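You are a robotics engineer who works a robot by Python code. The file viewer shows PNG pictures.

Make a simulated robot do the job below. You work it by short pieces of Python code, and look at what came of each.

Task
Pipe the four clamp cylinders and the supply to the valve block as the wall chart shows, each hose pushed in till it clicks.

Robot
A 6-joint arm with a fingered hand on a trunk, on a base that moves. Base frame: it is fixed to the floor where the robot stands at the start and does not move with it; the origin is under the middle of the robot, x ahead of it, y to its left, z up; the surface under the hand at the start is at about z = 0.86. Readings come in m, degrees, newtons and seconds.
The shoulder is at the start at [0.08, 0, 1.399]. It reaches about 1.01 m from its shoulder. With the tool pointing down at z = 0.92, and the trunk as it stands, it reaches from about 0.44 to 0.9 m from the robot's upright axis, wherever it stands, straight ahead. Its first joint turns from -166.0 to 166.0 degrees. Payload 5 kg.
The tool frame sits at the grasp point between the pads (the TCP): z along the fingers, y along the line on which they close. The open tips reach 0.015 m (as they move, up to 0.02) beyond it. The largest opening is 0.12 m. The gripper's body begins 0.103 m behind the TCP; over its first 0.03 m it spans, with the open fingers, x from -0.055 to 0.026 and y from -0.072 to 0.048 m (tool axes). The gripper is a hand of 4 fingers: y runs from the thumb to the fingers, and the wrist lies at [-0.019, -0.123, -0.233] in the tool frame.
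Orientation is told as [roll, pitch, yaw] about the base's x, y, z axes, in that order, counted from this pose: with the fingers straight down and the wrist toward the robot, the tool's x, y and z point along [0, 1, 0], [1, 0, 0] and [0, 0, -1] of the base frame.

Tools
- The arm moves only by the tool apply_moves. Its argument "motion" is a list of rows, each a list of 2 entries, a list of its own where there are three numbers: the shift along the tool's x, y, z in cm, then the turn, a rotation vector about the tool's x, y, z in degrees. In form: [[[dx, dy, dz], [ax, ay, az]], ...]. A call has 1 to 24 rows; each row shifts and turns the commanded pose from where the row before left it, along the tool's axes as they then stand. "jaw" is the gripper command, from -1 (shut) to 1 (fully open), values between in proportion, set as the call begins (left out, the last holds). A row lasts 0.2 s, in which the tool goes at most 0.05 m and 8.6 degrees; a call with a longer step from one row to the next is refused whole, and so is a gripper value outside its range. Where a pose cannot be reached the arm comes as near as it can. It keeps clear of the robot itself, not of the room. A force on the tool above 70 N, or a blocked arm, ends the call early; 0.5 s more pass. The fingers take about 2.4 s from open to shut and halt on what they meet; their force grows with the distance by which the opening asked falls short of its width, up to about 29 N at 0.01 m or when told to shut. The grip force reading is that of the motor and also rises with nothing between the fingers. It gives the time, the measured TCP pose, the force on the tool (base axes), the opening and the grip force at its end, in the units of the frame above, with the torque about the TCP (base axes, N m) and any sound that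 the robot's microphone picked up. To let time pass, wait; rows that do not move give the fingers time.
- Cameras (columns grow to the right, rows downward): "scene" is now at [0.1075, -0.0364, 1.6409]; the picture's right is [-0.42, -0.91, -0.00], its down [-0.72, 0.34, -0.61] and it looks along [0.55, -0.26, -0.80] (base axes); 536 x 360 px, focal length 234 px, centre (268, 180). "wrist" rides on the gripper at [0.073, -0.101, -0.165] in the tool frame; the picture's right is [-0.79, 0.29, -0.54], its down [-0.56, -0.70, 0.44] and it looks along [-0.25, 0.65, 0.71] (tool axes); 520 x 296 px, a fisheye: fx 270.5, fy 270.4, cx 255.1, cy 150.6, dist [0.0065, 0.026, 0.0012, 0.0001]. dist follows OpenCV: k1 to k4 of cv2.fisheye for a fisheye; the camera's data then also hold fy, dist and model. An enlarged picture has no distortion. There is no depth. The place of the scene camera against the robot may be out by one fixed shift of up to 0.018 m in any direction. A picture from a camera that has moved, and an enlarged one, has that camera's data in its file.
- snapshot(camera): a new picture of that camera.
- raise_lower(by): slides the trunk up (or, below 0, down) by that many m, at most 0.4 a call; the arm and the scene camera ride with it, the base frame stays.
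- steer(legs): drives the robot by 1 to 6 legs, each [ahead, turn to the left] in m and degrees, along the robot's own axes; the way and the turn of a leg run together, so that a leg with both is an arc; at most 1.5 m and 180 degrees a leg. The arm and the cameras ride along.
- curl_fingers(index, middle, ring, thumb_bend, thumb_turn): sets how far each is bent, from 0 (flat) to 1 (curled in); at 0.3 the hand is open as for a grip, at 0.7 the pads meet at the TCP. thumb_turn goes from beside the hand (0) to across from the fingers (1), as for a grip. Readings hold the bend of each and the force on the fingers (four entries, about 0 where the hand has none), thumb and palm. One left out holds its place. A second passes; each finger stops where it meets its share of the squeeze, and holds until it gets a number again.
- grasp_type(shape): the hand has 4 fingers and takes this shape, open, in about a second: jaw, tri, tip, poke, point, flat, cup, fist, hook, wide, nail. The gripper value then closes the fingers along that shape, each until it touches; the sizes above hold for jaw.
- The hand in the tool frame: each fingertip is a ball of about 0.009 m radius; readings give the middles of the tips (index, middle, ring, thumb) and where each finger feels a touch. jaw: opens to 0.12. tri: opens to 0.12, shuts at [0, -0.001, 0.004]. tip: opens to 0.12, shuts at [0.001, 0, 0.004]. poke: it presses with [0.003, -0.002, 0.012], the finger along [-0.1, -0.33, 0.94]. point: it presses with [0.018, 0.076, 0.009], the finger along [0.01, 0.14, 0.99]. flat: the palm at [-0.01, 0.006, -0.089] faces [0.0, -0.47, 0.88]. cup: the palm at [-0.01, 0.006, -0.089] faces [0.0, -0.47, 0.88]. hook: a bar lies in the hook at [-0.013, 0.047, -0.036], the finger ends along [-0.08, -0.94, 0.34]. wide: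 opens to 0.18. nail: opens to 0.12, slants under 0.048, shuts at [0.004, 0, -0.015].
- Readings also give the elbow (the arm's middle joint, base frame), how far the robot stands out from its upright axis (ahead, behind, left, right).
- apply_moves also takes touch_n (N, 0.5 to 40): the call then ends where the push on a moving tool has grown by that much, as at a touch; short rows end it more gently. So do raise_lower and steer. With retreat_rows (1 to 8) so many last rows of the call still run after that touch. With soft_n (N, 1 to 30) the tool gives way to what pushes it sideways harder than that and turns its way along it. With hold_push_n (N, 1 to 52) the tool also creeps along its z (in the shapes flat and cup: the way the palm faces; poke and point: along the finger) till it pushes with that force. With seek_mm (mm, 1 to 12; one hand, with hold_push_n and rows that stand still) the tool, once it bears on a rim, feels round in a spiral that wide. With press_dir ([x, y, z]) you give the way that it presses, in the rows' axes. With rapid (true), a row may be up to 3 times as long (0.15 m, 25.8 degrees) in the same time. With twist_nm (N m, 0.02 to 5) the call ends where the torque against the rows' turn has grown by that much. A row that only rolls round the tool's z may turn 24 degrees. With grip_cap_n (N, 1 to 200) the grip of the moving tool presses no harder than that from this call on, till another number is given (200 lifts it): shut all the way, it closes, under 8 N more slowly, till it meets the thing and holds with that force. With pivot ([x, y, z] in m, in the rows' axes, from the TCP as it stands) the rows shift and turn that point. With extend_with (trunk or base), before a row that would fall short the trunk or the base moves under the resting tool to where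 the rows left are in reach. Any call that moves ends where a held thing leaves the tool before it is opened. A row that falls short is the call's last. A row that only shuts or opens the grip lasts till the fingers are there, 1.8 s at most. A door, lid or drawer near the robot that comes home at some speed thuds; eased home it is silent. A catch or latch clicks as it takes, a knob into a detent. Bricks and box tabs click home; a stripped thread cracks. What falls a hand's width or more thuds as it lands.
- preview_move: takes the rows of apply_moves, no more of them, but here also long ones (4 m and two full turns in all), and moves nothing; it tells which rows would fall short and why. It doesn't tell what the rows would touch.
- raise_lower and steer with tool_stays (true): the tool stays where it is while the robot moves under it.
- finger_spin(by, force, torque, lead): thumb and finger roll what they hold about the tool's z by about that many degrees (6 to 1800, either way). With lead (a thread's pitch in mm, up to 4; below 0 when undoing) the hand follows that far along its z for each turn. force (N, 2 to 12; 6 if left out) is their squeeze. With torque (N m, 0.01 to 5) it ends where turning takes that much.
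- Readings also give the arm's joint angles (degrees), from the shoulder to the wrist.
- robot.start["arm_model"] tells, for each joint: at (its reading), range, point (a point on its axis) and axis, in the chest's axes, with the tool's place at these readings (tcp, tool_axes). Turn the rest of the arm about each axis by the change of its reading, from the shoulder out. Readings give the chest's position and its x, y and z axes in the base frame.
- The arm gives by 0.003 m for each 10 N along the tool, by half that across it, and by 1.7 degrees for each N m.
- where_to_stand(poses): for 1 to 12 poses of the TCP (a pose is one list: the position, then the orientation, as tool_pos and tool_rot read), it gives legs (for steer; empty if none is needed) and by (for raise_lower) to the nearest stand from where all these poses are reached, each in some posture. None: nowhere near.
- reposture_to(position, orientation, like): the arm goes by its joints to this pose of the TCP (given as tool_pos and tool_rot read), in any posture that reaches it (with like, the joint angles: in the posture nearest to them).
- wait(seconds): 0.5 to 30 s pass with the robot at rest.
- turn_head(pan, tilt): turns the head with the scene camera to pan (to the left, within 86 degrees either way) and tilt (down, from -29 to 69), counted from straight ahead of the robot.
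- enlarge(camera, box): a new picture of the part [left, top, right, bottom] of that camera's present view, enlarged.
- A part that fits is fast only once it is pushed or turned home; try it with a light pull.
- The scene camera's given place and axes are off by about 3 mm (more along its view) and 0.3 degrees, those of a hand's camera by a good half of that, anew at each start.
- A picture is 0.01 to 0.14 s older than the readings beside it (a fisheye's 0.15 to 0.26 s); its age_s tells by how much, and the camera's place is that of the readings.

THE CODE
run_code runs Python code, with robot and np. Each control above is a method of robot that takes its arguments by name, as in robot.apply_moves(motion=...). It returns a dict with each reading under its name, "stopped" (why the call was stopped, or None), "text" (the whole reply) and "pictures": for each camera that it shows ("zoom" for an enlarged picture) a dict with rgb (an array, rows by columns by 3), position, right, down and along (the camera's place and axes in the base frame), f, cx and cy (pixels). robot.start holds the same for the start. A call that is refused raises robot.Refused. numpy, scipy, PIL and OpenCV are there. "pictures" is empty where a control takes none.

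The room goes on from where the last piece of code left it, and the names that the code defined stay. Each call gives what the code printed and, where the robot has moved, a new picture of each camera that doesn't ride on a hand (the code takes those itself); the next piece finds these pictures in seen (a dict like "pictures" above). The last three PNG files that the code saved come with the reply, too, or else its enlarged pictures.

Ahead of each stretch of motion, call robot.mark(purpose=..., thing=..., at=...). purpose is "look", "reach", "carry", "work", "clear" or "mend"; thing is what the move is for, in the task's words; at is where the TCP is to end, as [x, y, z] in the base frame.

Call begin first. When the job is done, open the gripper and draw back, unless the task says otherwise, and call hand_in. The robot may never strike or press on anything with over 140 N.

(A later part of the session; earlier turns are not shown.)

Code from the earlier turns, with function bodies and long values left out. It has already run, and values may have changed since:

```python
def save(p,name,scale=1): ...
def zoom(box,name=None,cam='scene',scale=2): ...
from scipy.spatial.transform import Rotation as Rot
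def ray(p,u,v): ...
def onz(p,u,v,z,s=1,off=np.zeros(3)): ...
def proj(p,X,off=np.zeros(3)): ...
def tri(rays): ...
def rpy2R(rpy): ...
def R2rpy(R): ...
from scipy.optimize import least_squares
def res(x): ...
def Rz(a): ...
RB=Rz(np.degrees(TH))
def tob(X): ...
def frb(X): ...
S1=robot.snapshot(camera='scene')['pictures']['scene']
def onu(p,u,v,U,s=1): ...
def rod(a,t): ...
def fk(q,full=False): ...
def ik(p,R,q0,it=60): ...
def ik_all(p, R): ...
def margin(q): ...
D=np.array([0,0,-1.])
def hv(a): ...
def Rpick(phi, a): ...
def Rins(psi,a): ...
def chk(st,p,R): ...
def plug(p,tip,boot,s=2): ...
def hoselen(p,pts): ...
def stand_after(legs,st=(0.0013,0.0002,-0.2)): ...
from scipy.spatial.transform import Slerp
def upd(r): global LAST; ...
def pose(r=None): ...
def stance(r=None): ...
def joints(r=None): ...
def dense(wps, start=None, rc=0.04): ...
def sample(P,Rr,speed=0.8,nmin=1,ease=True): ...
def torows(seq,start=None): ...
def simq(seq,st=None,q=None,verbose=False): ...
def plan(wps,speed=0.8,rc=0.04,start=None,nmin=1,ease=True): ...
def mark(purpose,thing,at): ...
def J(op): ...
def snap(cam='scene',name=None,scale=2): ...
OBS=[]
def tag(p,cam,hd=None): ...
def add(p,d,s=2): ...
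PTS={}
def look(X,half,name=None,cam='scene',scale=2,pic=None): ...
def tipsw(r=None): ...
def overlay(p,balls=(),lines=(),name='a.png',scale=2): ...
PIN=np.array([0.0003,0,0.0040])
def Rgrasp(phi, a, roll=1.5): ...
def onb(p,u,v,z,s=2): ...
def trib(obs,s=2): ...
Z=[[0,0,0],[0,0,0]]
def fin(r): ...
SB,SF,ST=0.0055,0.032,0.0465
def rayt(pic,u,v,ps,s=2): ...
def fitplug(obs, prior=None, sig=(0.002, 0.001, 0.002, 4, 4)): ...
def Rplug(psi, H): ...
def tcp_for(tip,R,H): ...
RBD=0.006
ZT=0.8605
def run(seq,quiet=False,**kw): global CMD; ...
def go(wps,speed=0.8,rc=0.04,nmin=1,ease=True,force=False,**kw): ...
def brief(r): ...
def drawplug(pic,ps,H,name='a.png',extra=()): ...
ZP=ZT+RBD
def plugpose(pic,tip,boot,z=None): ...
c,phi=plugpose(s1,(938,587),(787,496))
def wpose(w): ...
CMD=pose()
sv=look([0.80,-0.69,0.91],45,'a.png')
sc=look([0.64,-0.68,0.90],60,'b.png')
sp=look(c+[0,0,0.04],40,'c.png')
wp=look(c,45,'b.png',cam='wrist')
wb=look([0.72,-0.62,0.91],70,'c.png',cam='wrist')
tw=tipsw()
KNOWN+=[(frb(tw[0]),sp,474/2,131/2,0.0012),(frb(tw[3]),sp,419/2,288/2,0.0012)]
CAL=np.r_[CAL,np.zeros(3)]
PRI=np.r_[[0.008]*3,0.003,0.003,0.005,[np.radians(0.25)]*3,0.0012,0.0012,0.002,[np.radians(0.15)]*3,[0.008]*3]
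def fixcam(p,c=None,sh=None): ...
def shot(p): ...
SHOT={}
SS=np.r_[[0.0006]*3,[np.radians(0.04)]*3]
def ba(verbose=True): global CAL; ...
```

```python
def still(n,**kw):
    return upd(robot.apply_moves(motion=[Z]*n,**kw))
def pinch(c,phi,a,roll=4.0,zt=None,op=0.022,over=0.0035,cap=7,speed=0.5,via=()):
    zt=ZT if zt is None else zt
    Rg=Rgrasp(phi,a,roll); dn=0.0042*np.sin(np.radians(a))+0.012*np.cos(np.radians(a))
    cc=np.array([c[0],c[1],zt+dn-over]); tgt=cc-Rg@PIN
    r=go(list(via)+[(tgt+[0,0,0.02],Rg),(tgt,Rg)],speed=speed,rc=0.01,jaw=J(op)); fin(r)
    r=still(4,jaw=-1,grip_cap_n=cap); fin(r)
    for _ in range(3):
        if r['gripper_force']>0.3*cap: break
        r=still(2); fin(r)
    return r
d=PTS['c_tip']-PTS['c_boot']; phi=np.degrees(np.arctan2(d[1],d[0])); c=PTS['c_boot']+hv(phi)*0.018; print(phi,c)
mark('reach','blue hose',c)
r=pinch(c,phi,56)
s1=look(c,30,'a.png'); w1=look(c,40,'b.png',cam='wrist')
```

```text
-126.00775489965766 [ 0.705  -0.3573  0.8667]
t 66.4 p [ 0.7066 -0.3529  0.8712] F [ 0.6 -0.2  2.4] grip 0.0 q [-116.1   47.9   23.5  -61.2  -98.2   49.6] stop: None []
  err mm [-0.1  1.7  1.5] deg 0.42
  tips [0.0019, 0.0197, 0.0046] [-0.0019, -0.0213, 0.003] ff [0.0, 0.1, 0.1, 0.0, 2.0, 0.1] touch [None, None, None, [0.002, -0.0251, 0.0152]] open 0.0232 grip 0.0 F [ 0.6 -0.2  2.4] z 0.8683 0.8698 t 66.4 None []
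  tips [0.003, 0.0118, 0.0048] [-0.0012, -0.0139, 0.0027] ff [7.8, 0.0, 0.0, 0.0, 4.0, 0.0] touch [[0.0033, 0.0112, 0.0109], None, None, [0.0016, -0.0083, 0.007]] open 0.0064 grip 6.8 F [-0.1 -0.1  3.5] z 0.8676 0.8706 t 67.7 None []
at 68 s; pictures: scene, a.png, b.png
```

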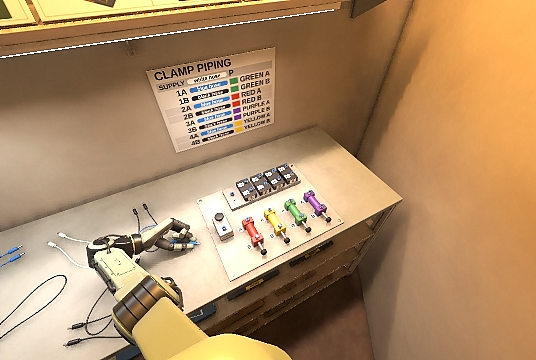

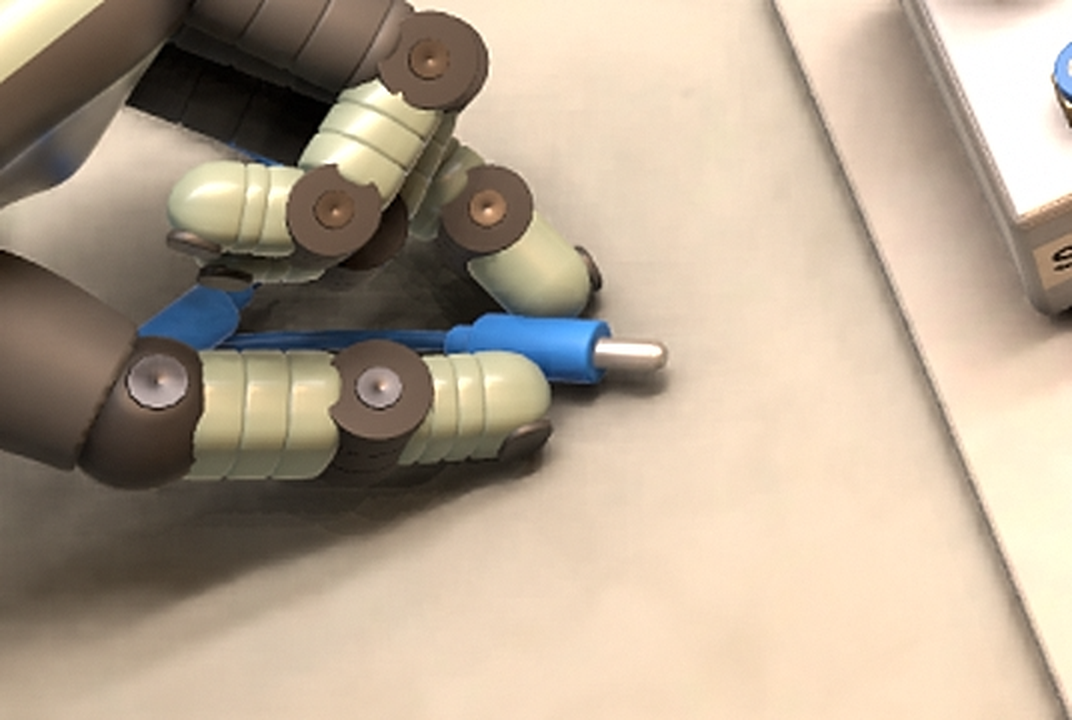

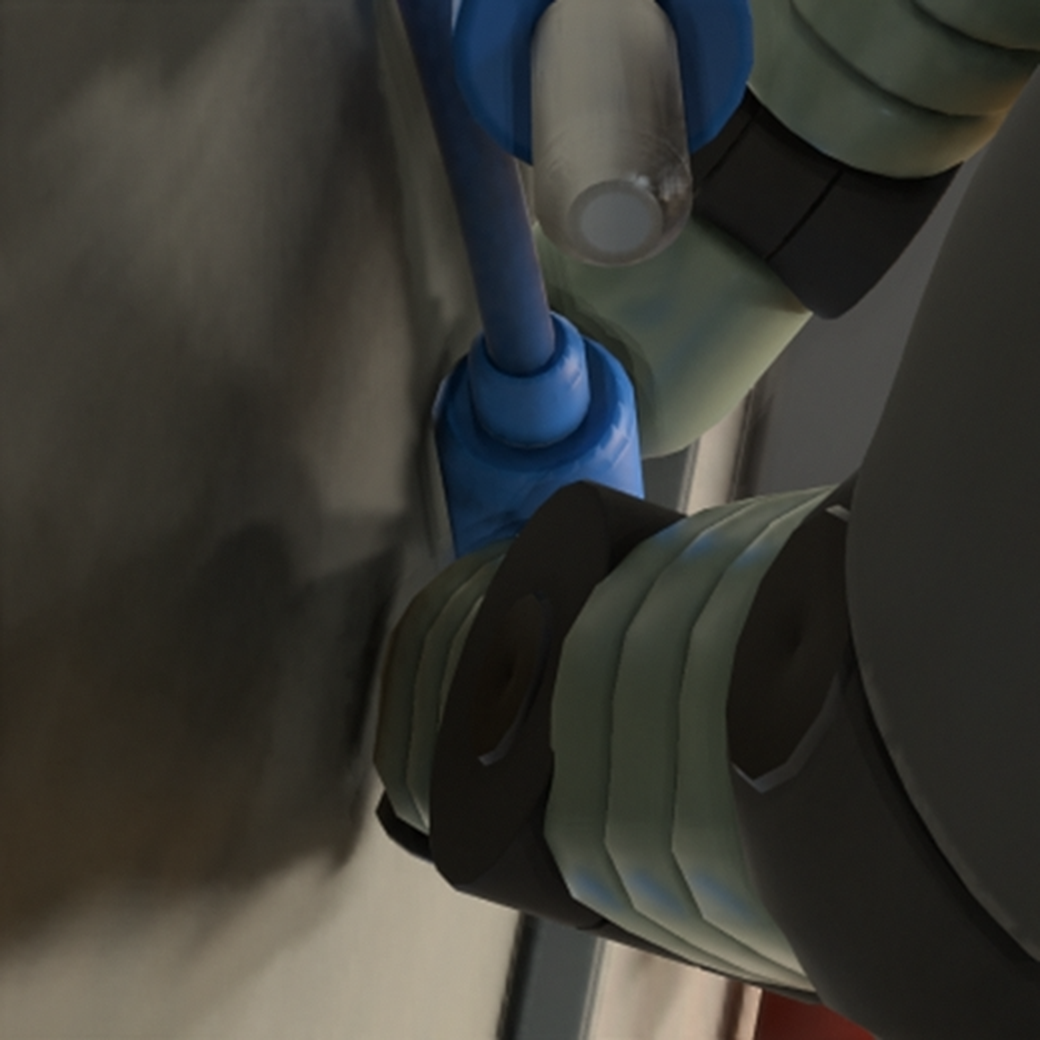

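```python
A=56
def Hprior(a): 
    s_,c_=np.sin(np.radians(a)),np.cos(np.radians(a)); return (np.array([0.0005,-0.0005,0.004])+0.0035*np.array([s_,0,c_]),np.array([-c_,0,s_]))
ps=wpose(w1); print(ps[0],pose()[0])
H=fitplug([(s1,ps,'pt',665,355,0.0455),(s1,ps,'pt',599,351,SF),(w1,ps,'pt',521,352,0),(w1,ps,'sil',438,425,RBD),(w1,ps,'sil',455,555,RBD),(w1,ps,'sil',636,405,RBD),(w1,ps,'sil',643,495,RBD)],prior=Hprior(56))
drawplug(w1,ps,H,'b.png'); drawplug(s1,ps,H,'a.png')
def ontool(pic,u,v,ps,x):
    o,d=rayt(pic,u,v,ps); return o+d*(x-o[0])/d[0]
print('ringPIP',ontool(s1,429,60,ps,-0.047),'ringDIP',ontool(s1,335,208,ps,-0.045),'idxDIP',ontool(s1,487,208,ps,-0.009),'thIP',ontool(s1,379,387,ps,-0.0125),'thMCP',ontool(s1,158,381,ps,-0.013))
def Rplug(psi,H):
    a=np.degrees(np.arctan2(H[1][2],-H[1][0]))
    R=Rins(psi,a); p=R@H[1]; ax=np.cross(p,D)
    return Rot.from_rotvec(ax/max(np.linalg.norm(ax),1e-9)*np.arccos(min(1,p@D))).as_matrix()@R
Hx=Hprior(50)
Ri=Rplug(-10,Hx); p0,R0_=CMD
Rm=Slerp([0,1],Rot.from_matrix([R0_,Ri]))
hov=tcp_for(PTS['gA']+[0,0,0.015],Ri,Hx)
wps=[(p0+[0,0,0.03],R0_),([0.70,-0.40,1.15],Rm(0.35).as_matrix()),([0.68,-0.52,1.31],Rm(0.7).as_matrix()),([0.67,-0.85,1.32],Ri),([0.68,-1.10,1.29],Ri),([0.68,-1.10,1.21],Ri),([0.68,-1.0,1.12],Ri),(hov+[0,-0.03,0.05],Ri),(hov,Ri)]
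seq=plan(wps,speed=0.9,start=CMD); print(simq(seq,verbose=True))
```

```text
[ 0.7074 -0.3563  0.873 ] [ 0.708 -0.354  0.872]
C [ 0.0037 -0.0012  0.0046] a 55.6 yaw 5.2 res [-0.2 -0.7 -0.7 -0.1  1.3 -0.1  0.2 -0.  -0.3  0.5  0.4  0.8  0.6 -0.1 -0.8  0.8  0.4  0.2]
ringPIP [-0.047   0.0269 -0.0446] ringDIP [-0.045  -0.0064 -0.0506] idxDIP [-0.009   0.0184 -0.0167] thIP [-0.0125 -0.0242 -0.025 ] thMCP [-0.013  -0.037  -0.0645]
[ 0.707 -0.355  0.885] [-116.   45.   33.  -62. -101.   45.] 0.0
[ 0.706 -0.359  0.923] [-116.   40.   49.  -64. -106.   38.] 0.0
[ 0.705 -0.367  0.967] [-115.   38.   62.  -65. -109.   34.] 0.0
[ 0.704 -0.375  1.011] [-114.   37.   72.  -67. -112.   31.] 0.0
[ 0.703 -0.383  1.055] [-113.   37.   80.  -68. -115.   29.] 0.0
[ 0.701 -0.391  1.099] [-112.   39.   87.  -69. -117.   28.] 0.0
[ 0.7   -0.401  1.142] [-110.   41.   93.  -71. -119.   27.] 0.0
[ 0.696 -0.422  1.179] [-108.   42.   99.  -71. -120.   27.] 0.0
[ 0.692 -0.446  1.211] [-105.   44.  104.  -71. -121.   27.] 0.0
[ 0.688 -0.47   1.243] [-103.   46.  109.  -70. -122.   28.] 0.0
[ 0.684 -0.494  1.276] [-100.   49.  112.  -69. -123.   30.] 0.0
[ 0.681 -0.525  1.304] [ -95.   51.  115.  -66. -124.   32.] 0.0
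[ 0.679 -0.569  1.311] [ -90.   51.  118.  -60. -124.   34.] 0.0
[ 0.677 -0.614  1.313] [ -83.   51.  119.  -54. -123.   38.] 0.0
[ 0.676 -0.658  1.314] [ -77.   51.  119.  -47. -122.   42.] 0.0
[ 0.674 -0.703  1.316] [ -71.   51.  118.  -40. -120.   47.] 0.0
[ 0.673 -0.747  1.317] [ -65.   51.  116.  -33. -118.   52.] 0.0
[ 0.672 -0.792  1.318] [ -60.   51.  114.  -27. -115.   56.] 0.0
[ 0.671 -0.837  1.319] [ -55.   52.  110.  -21. -111.   60.] 0.0
[ 0.671 -0.881  1.316] [ -51.   53.  105.  -17. -107.   62.] 0.0
[ 0.673 -0.926  1.311] [ -47.   54.   99.  -13. -101.   62.] 0.0
[ 0.675 -0.97   1.306] [-44.  56.  91. -11. -96.  62.] 0.0
[ 0.677 -1.014  1.3  ] [-41.  59.  83.  -8. -90.  61.] 0.0
[ 0.678 -1.059  1.295] [-39.  62.  73.  -7. -84.  60.] 0.0
[ 0.68  -1.095  1.273] [-37.  64.  64.  -5. -77.  60.] 0.0
[ 0.68  -1.098  1.23 ] [-37.  61.  64.  -5. -73.  60.] 0.0
[ 0.68  -1.078  1.19 ] [-38.  55.  69.  -6. -72.  61.] 0.0
[ 0.68  -1.045  1.16 ] [-40.  49.  76.  -8. -73.  62.] 0.0
[ 0.68  -1.011  1.131] [-42.  44.  82.  -9. -74.  64.] 0.0
[ 0.679 -0.973  1.107] [-44.  38.  88. -11. -75.  66.] 0.0
[ 0.676 -0.933  1.088] [-47.  33.  94. -13. -76.  68.] 0.0
[ 0.674 -0.893  1.068] [-50.  28.  99. -16. -77.  70.] 0.0
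[ 0.672 -0.853  1.049] [-53.  24. 103. -18. -77.  73.] 0.0
[ 0.67  -0.813  1.029] [-57.  19. 106. -21. -78.  76.] 0.0
[ 0.668 -0.777  1.003] [-61.  15. 108. -24. -76.  80.] 0.0
[ 0.668 -0.759  0.975] [-63.  13. 107. -26. -73.  84.] 0.0
[ 0.668 -0.753  0.965] [-64.  12. 106. -27. -72.  85.] 0.0
{'n': 37, 'margin': -8.9, 'err': np.float64(0.0), 'step': np.float64(15.8), 'elbowz': np.float64(1.008), 'wristz': np.float64(1.499), 'q': array([-63.6,  11.7, 106. , -26.9, -72.3,  84.8])}
at 68 s; pictures: b.png, a.png
```

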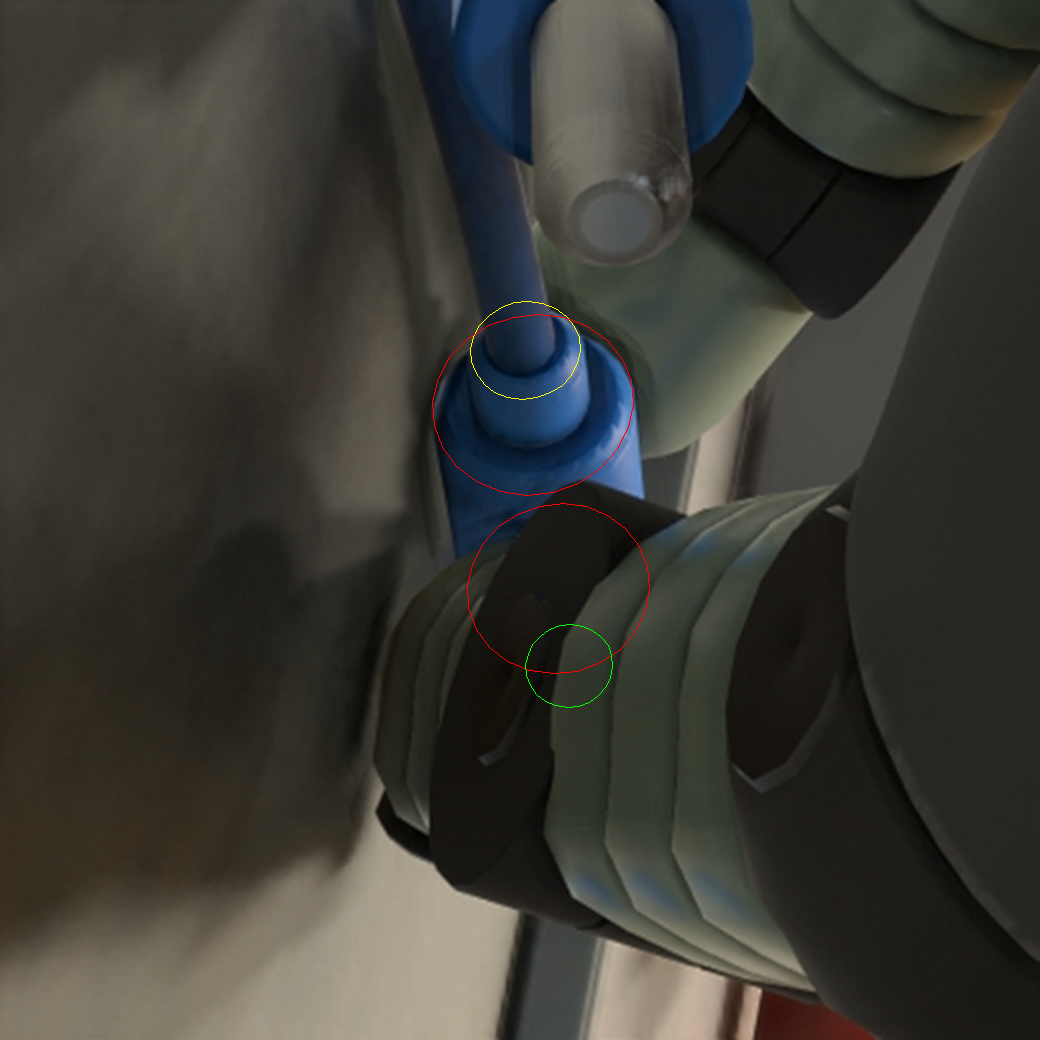

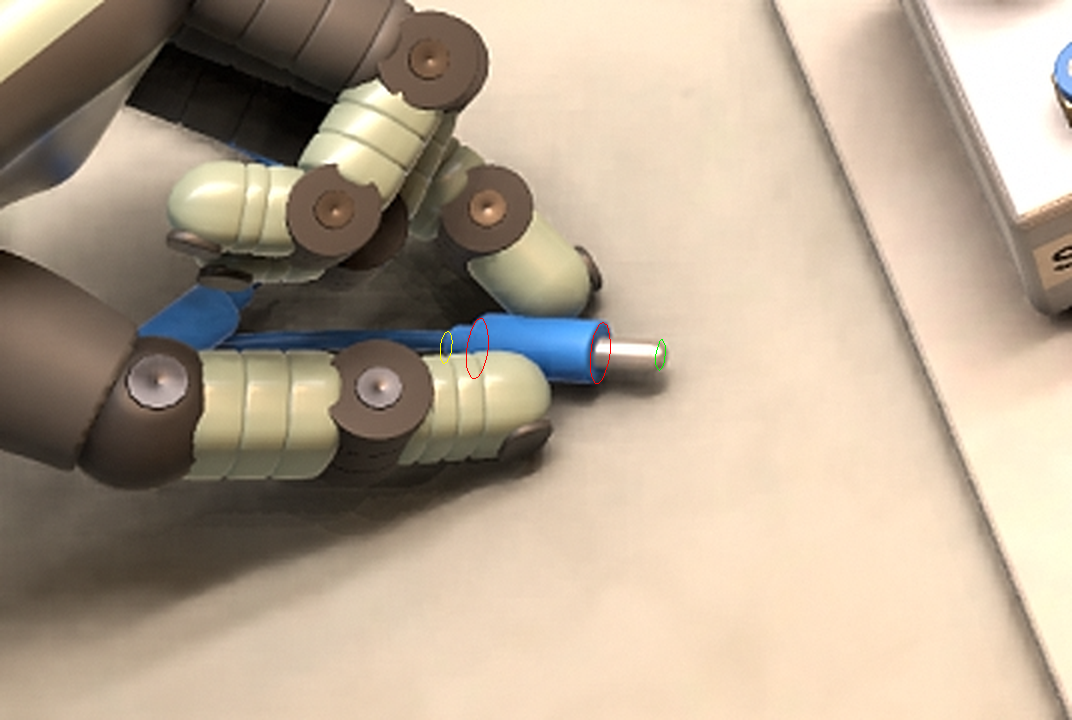

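```python
best=None
for uu in (0.76,0.79):
  for f1,f2 in ((0.35,0.7),(0.55,0.95),(0.7,1.0)):
    wps=[(p0+[0,0,0.03],R0_),([0.5*(uu+0.71),-0.36,1.13],Rm(f1).as_matrix()),([uu,-0.42,1.31],Rm(f2).as_matrix()),([uu-0.01,-0.70,1.32],Ri),([0.72,-0.92,1.32],Ri),([0.68,-1.10,1.29],Ri),([0.68,-1.10,1.21],Ri),([0.68,-1.0,1.12],Ri),(hov+[0,-0.03,0.05],Ri),(hov,Ri)]
    seq=plan(wps,speed=0.95,start=CMD); s=simq(seq); print(uu,f1,s)
    if best is None or s['margin']>best[0]: best=(s['margin'],seq,uu,f1)
print(best[0],best[2:])
sh=tag(seen['scene'],'scene')
def onub(p,u,v,U,s=1):
    o,d=ray(fixcam(p),u/s,v/s); o=tob(o); d=tob(d); return o+d*(U-o[0])/d[0]
for U in (0.8,0.85,0.9,0.95,1.0,1.05): print(U,onub(sh,200,22,U),onub(sh,200,12,U),onub(tag(S1,'scene',0.0),100,27,U))
```

```text
0.76 0.35 {'n': 37, 'margin': -6.4, 'err': np.float64(0.0), 'step': np.float64(14.5), 'elbowz': np.float64(1.008), 'wristz': np.float64(1.499), 'q': array([-63.6,  11.7, 106. , -26.9, -72.3,  84.8])}
0.76 0.55 {'n': 40, 'margin': -5.3, 'err': np.float64(0.0), 'step': np.float64(14.0), 'elbowz': np.float64(1.008), 'wristz': np.float64(1.486), 'q': array([-63.6,  11.7, 106. , -26.9, -72.3,  84.8])}
0.76 0.7 {'n': 41, 'margin': -4.5, 'err': np.float64(0.0), 'step': np.float64(13.3), 'elbowz': np.float64(1.008), 'wristz': np.float64(1.486), 'q': array([-63.6,  11.7, 106. , -26.9, -72.3,  84.8])}
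0.79 0.35 {'n': 37, 'margin': -4.2, 'err': np.float64(0.0), 'step': np.float64(13.8), 'elbowz': np.float64(1.008), 'wristz': np.float64(1.499), 'q': array([-63.6,  11.7, 106. , -26.9, -72.3,  84.8])}
0.79 0.55 {'n': 40, 'margin': -3.3, 'err': np.float64(0.0), 'step': np.float64(13.5), 'elbowz': np.float64(1.008), 'wristz': np.float64(1.486), 'q': array([-63.6,  11.7, 106. , -26.9, -72.3,  84.8])}
0.79 0.7 {'n': 41, 'margin': -2.4, 'err': np.float64(0.0), 'step': np.float64(12.9), 'elbowz': np.float64(1.008), 'wristz': np.float64(1.486), 'q': array([-63.6,  11.7, 106. , -26.9, -72.3,  84.8])}
-2.4 (0.79, 0.7)
0.8 [ 0.8    -0.5547  1.5164] [ 0.8    -0.5585  1.5339] [ 0.8    -0.4892  1.5039]
0.85 [ 0.85   -0.5675  1.5048] [ 0.85   -0.5716  1.5237] [ 0.85   -0.5178  1.4934]
0.9 [ 0.9    -0.5803  1.4931] [ 0.9    -0.5848  1.5135] [ 0.9    -0.5464  1.4829]
0.95 [ 0.95   -0.5932  1.4814] [ 0.95   -0.5979  1.5033] [ 0.95   -0.575   1.4725]
1.0 [ 1.     -0.606   1.4698] [ 1.     -0.6111  1.4931] [ 1.     -0.6036  1.462 ]
1.05 [ 1.05   -0.6189  1.4581] [ 1.05   -0.6243  1.4829] [ 1.05   -0.6322  1.4516]
at 68 s; pictures: none, as the robot has not moved
```

```python
LAX=np.array([0,0.6019,0.7986])
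def relax(p,R,lim=8,st=None):
    st=st or stance(); ax=np.cross(R@LAX,[0,0,1.]); ax/=np.linalg.norm(ax)
    for d in range(0,45,2):
        R2=Rot.from_rotvec(ax*np.radians(d)).as_matrix()@R; Rc=Rz(st[2])
        so=[q for q in ik_all(Rc.T@(np.array(p)-[st[0],st[1],st[3]]),Rc.T@R2) if q[2]>11 and q[4]<0]
        if so and so[0][4]>-115+lim: return (np.array(p,float),R2)
    raise RuntimeError('relax')
wps=[(p0+[0,0,0.03],R0_),relax([0.72,-0.36,1.05],Rm(0.35).as_matrix()),relax([0.735,-0.38,1.2],Rm(0.7).as_matrix()),relax([0.75,-0.43,1.31],Rm(0.95).as_matrix()),relax([0.75,-0.58,1.32],Ri),relax([0.74,-0.75,1.32],Ri),relax([0.72,-0.92,1.32],Ri),([0.68,-1.10,1.29],Ri),([0.68,-1.10,1.21],Ri),([0.68,-1.0,1.12],Ri),(hov+[0,-0.03,0.05],Ri),(hov+[0,0,0.005],Ri)]
seq=plan(wps,speed=0.95,start=CMD); s=simq(seq); print(s)
assert s['margin']>2
mark('carry','blue hose to GREEN A',hov)
r=run(seq); fin(r)
w1=look(pose()[0],40,'b.png',cam='wrist')
s1=look([0.7,-0.92,0.93],85,'a.png')
Wn=tag(snap('wrist','c.png'),'wrist')
```

```text
Traceback (most recent call last):
  File "code43", line 10, in <module>
    wps=[(p0+[0,0,0.03],R0_),relax([0.72,-0.36,1.05],Rm(0.35).as_matrix()),relax([0.735,-0.38,1.2],Rm(0.7).as_matrix()),relax([0.75,-0.43,1.31],Rm(0.95).as_matrix()),relax([0.75,-0.58,1.32],Ri),relax([0.74,-0.75,1.32],Ri),relax([0.72,-0.92,1.32],Ri),([0.68,-1.10,1.29],Ri),([0.68,-1.10,1.21],Ri),([0.68,-1.0,1.12],Ri),(hov+[0,-0.03,0.05],Ri),(hov+[0,0,0.005],Ri)]
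                             ~~~~~^^^^^^^^^^^^^^^^^^^^^^^^^^^^^^^^^^^^^^^^
  File "code43", line 9, in relax
    raise RuntimeError('relax')
RuntimeError: relax
at 68 s; pictures: none, as the robot has not moved
```

```python
def relax(p,R,lim=8,st=None):
    st=st or stance(); Rc=Rz(st[2]); pc=Rc.T@(np.array(p)-[st[0],st[1],st[3]]); Rr=Rc.T@R
    for _ in range(30):
        so=[q for q in ik_all(pc,Rr) if q[2]>11 and q[4]<0]
        if not so: raise RuntimeError('relax: out of reach %s'%p)
        q=so[0]
        if q[4]>-115+lim-0.3: return (np.array(p,float),Rc@Rr)
        q[4]+=min(4,(-115+lim-q[4])); Rr=fk(q)[1]
    raise RuntimeError('relax')
wps=[(p0+[0,0,0.03],R0_),relax([0.72,-0.36,1.05],Rm(0.35).as_matrix()),relax([0.735,-0.38,1.2],Rm(0.7).as_matrix()),relax([0.75,-0.43,1.31],Rm(0.95).as_matrix()),relax([0.75,-0.58,1.32],Ri),relax([0.74,-0.75,1.32],Ri),relax([0.72,-0.92,1.32],Ri),([0.68,-1.10,1.29],Ri),([0.68,-1.10,1.21],Ri),([0.68,-1.0,1.12],Ri),(hov+[0,-0.03,0.05],Ri),(hov+[0,0,0.005],Ri)]
for p_,R_ in wps: print(p_,R_@H[1])
seq=plan(wps,speed=0.95,start=CMD); s=simq(seq); print(s)
assert s['margin']>2 and s['wristz']<1.52
mark('carry','blue hose to GREEN A',hov)
r=run(seq); fin(r)
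w1=look(pose()[0],40,'b.png',cam='wrist')
s1=look([0.7,-0.92,0.93],85,'a.png')
Wn=tag(snap('wrist','c.png'),'wrist')
```

```text
[ 0.7067 -0.3546  0.8997] [-0.5126 -0.8585  0.0138]
[ 0.72 -0.36  1.05] [-0.433  -0.7387 -0.5165]
[ 0.735 -0.38   1.2  ] [-0.1221 -0.495  -0.8603]
[ 0.75 -0.43  1.31] [ 0.1802 -0.2978 -0.9375]
[ 0.75 -0.58  1.32] [ 0.197  -0.2331 -0.9523]
[ 0.74 -0.75  1.32] [ 0.1159 -0.1498 -0.9819]
[ 0.72 -0.92  1.32] [ 0.0794 -0.1062 -0.9912]
[0.68, -1.1, 1.29] [ 0.0794 -0.1062 -0.9912]
[0.68, -1.1, 1.21] [ 0.0794 -0.1062 -0.9912]
[0.68, -1.0, 1.12] [ 0.0794 -0.1062 -0.9912]
[ 0.6682 -0.7832  1.0151] [ 0.0794 -0.1062 -0.9912]
[ 0.6682 -0.7532  0.9701] [ 0.0794 -0.1062 -0.9912]
{'n': 40, 'margin': 7.2, 'err': np.float64(0.0), 'step': np.float64(16.7), 'elbowz': np.float64(1.008), 'wristz': np.float64(1.484), 'q': array([-63.6,  11.9, 106.5, -26.8, -73. ,  84.4])}
t 71.0 p [ 0.7371 -0.3854  1.2145] F [-0.4  0.5  0.4] grip 2.8 q [-112.4   36.9  109.9  -67.  -107.6   61. ] stop: stopped in row 13: the held thing left the tool; the commanded pose is now the measured one [('heard', 'thud')]
  err mm [ 68.8 367.7 244.4] deg 30.38
  tips [0.0023, 0.0072, 0.0055] [-0.0001, -0.0097, 0.0033] ff [0.0, 0.0, 0.1, 0.0, 0.0, 0.0] touch None open 0.0002 grip 2.8 F [-0.4  0.5  0.4] z 1.2133 1.2082 t 71.0 stopped in row 13: the held thing left the tool; the commanded pose is now the measured one [('heard', 'thud')]
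at 71 s; pictures: scene, b.png, a.png, c.png
```

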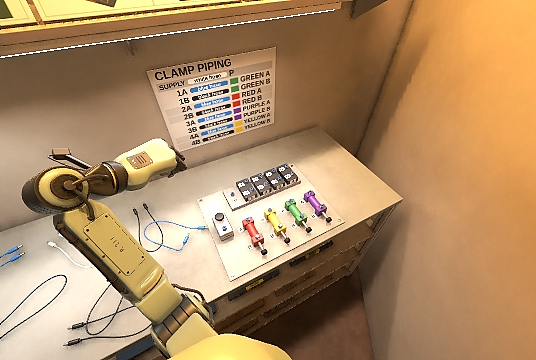

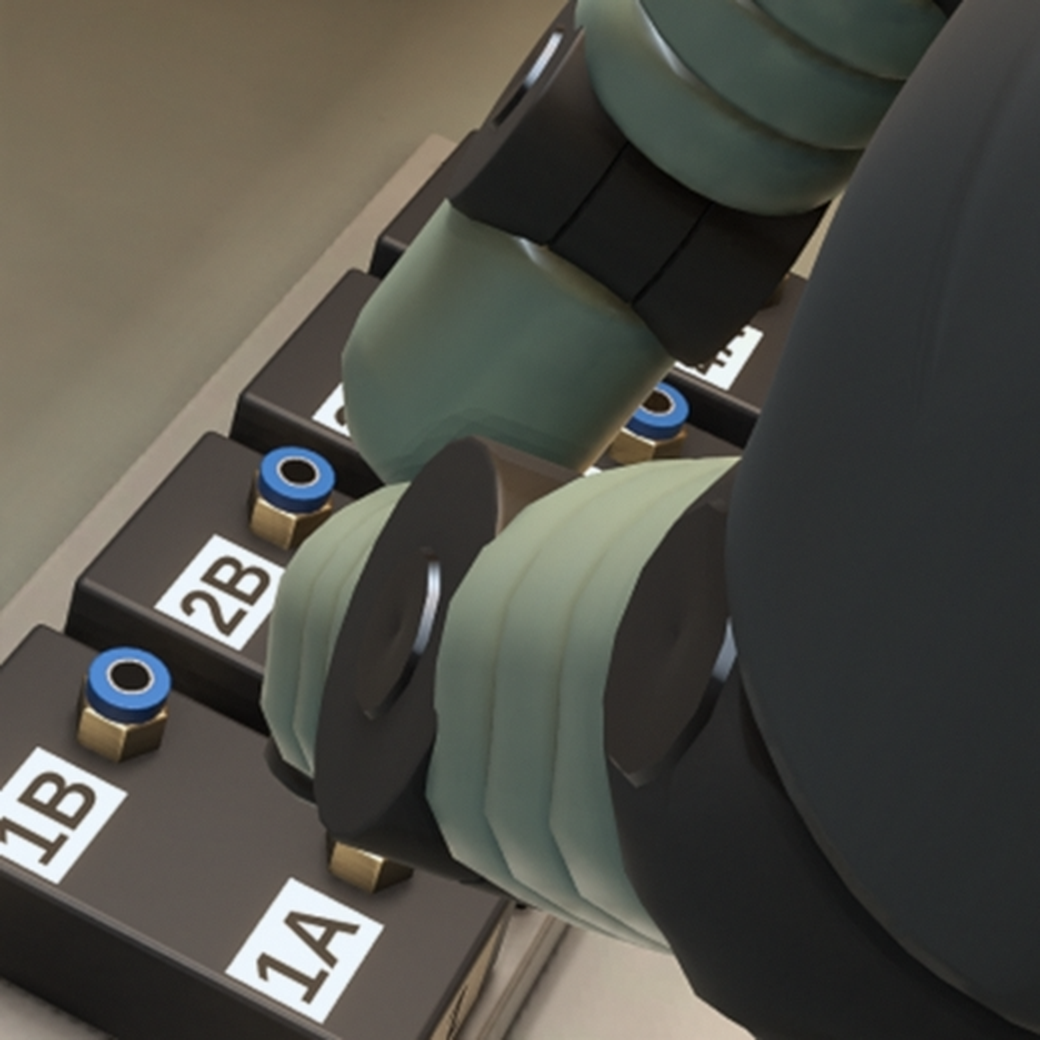

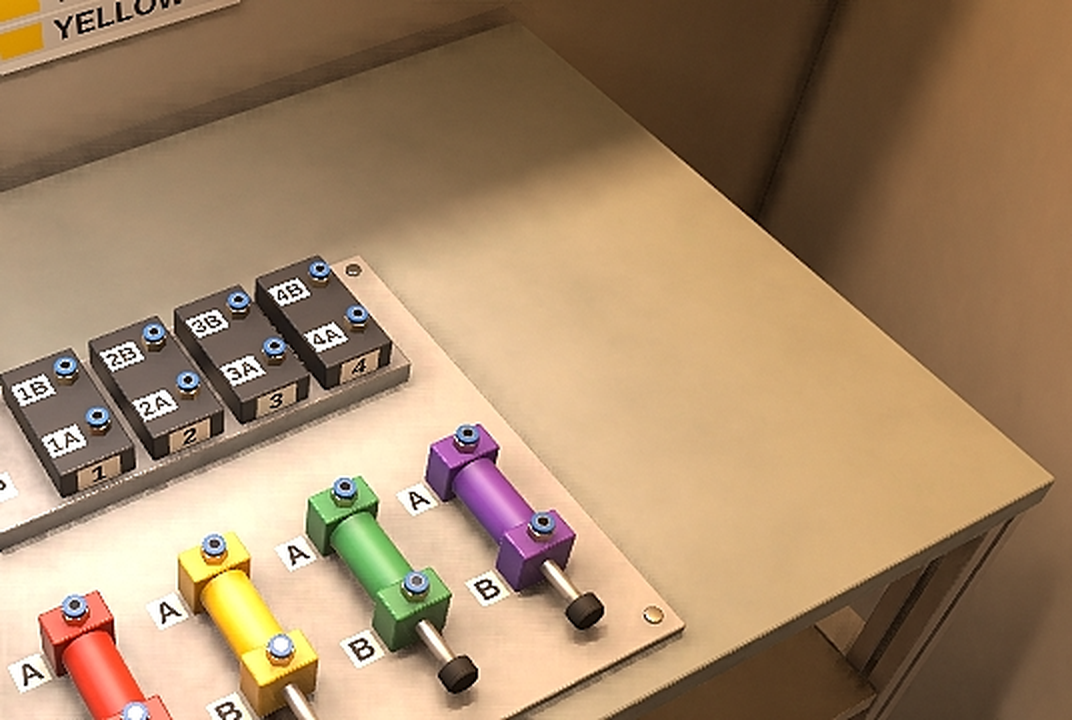

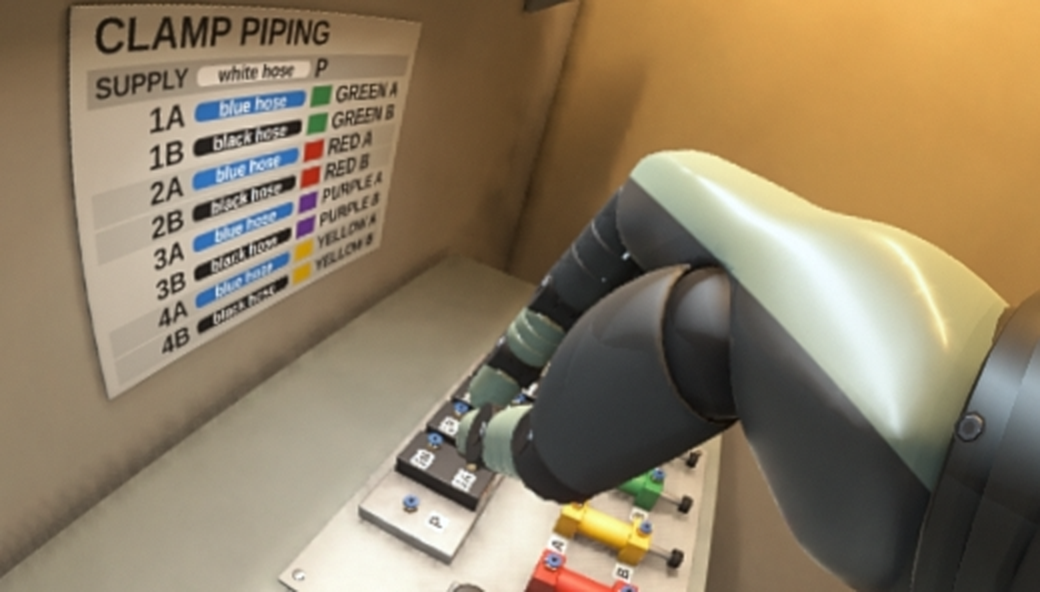

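```python
add(w1,{'1B':(130,676),'2B':(297,471),'3A':(656,403)})
mark('mend','blue hose',pose()[0])
r=upd(robot.grasp_type(shape='nail')); fin(r); print(r['bend'],r['fingertips'])
r=still(1,jaw=J(0.014),grip_cap_n=14); fin(r); print(r['bend'],r['fingertips'])
CMD=pose()
w1=look(pose()[0],55,'b.png',cam='wrist')
s1=look(pose()[0],25,'a.png')
s2=look([0.76,-0.29,0.865],45,'c.png')
```

```text
tips [-0.0003, 0.0637, 0.0048] [-0.0001, -0.0673, 0.003] ff [0.1, 0.1, 0.0, 0.0, 0.1, 0.0] touch None open 0.1077 grip 0.1 F [ 0.2 -0.   0.1] z 1.2336 1.188 t 71.8 None []
[0.33, 0.93, 0.95, 0.34, 0.98] [[-0.0003, 0.0637, 0.0048], [-0.012, -0.0034, -0.0561], [-0.0334, -0.0088, -0.0652], [-0.0001, -0.0673, 0.003]]
  tips [0.0034, 0.0162, -0.0153] [0.0019, -0.0172, -0.0173] ff [0.0, 0.1, 0.0, 0.0, 0.0, 0.0] touch None open 0.0143 grip 0.0 F [-0.2  0.  -0.1] z 1.2349 1.224 t 74.8 None []
[0.73, 0.93, 0.95, 0.48, 1.0] [[0.0034, 0.0162, -0.0153], [-0.012, -0.0034, -0.0561], [-0.0336, -0.0092, -0.066], [0.0019, -0.0172, -0.0173]]
at 75 s; pictures: scene, b.png, a.png, c.png
```

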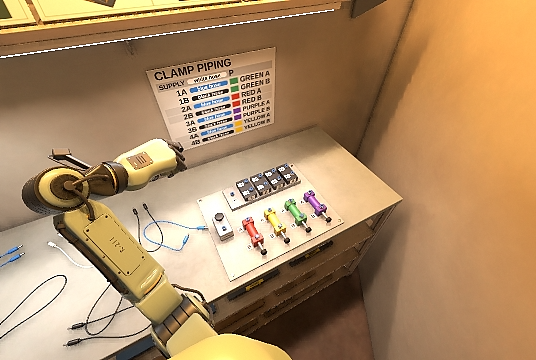

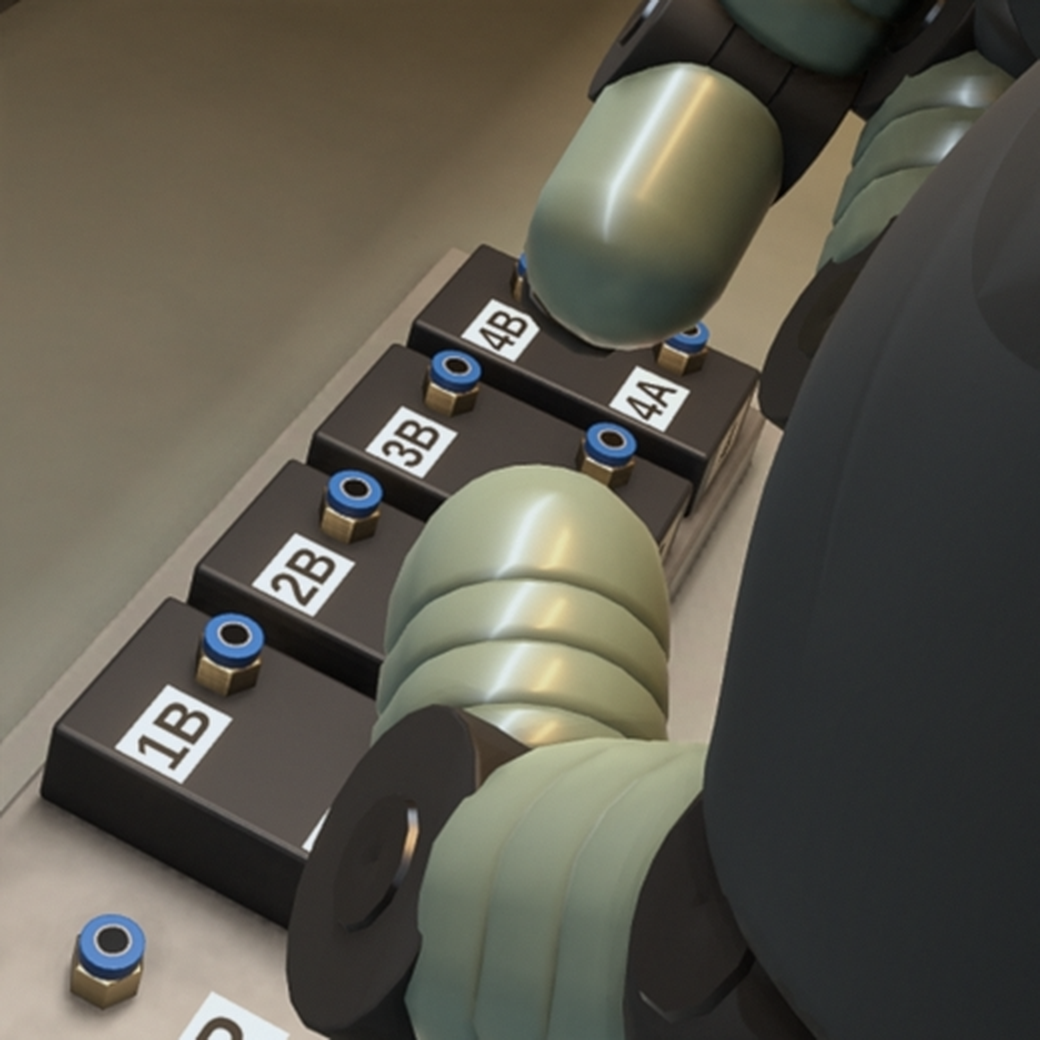

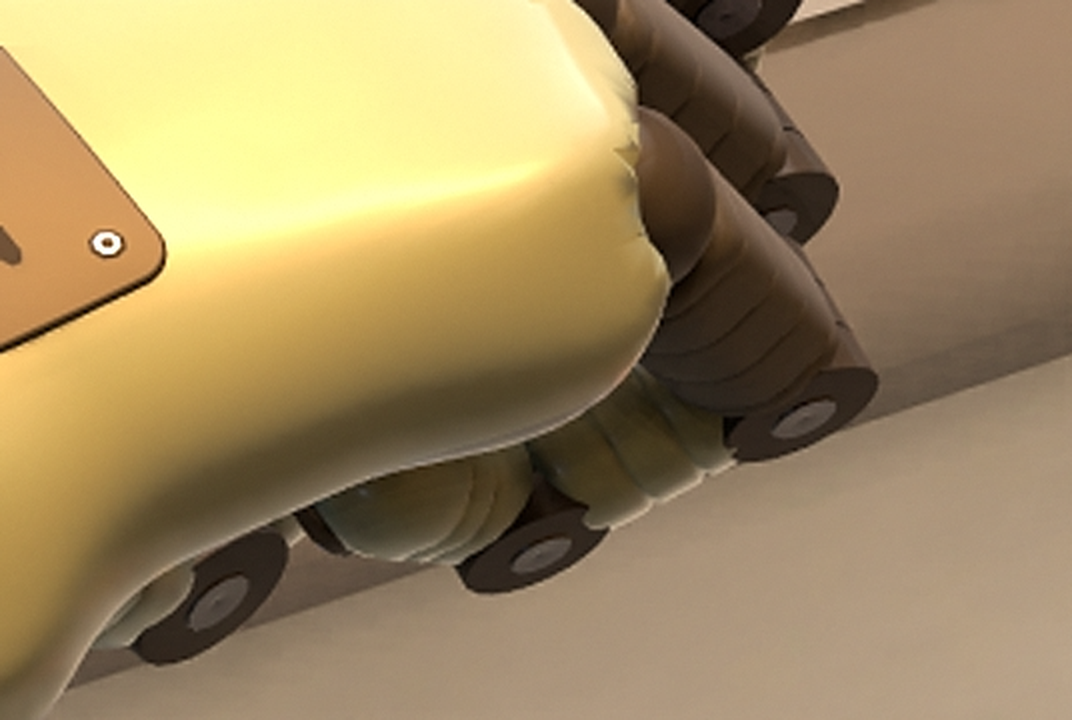

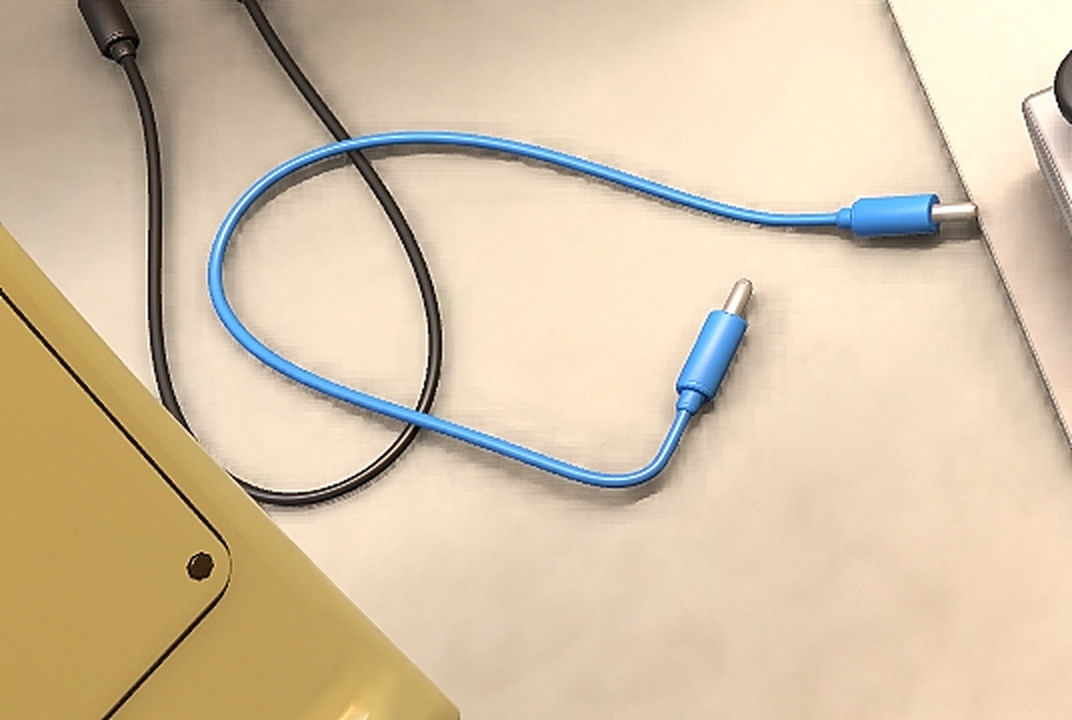

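```python
add(w1,{'1B':(234,635),'2B':(355,489),'3B':(456,367),'3A':(611,440),'P':(113,940)})
s=ba(False); print({k:PTS[k] for k in ('rA','2A','1B','P')})
c,phi=plugpose(s2,(744,281),(689,411)); cY,phiY=plugpose(s2,(977,211),(838,217))
r=upd(robot.grasp_type(shape='tip'))
A=54
Rg=Rgrasp(phi,A,5.0)
mark('reach','blue hose',c)
r=go([(c+[0,0,0.06],Rg)],jaw=J(0.027),speed=0.9)
s1=look(c+[0,0,0.02],30,'a.png'); w1=look(c,40,'b.png',cam='wrist')
```

```text
{'rA': array([ 0.6749, -0.5671,  0.9189]), '2A': array([ 0.7952, -0.7069,  0.9262]), '1B': array([ 0.8457, -0.6404,  0.9263]), 'P': array([ 0.8309, -0.568 ,  0.9011])}
plug [ 0.7331 -0.338   0.8665] phi -36.5 len 0.0454
plug [ 0.7563 -0.4033  0.8665] phi -115.4 len 0.0447
t 80.0 p [ 0.7323 -0.3377  0.926 ] F [ 0.7 -0.4  0.6] grip 0.0 q [-99.9   1.2 108.   -1.4 -43.5 -60.8] stop: None []
  err mm [-0.7  0.2 -0.5] deg 0.55
at 80 s; pictures: scene, a.png, b.png
```

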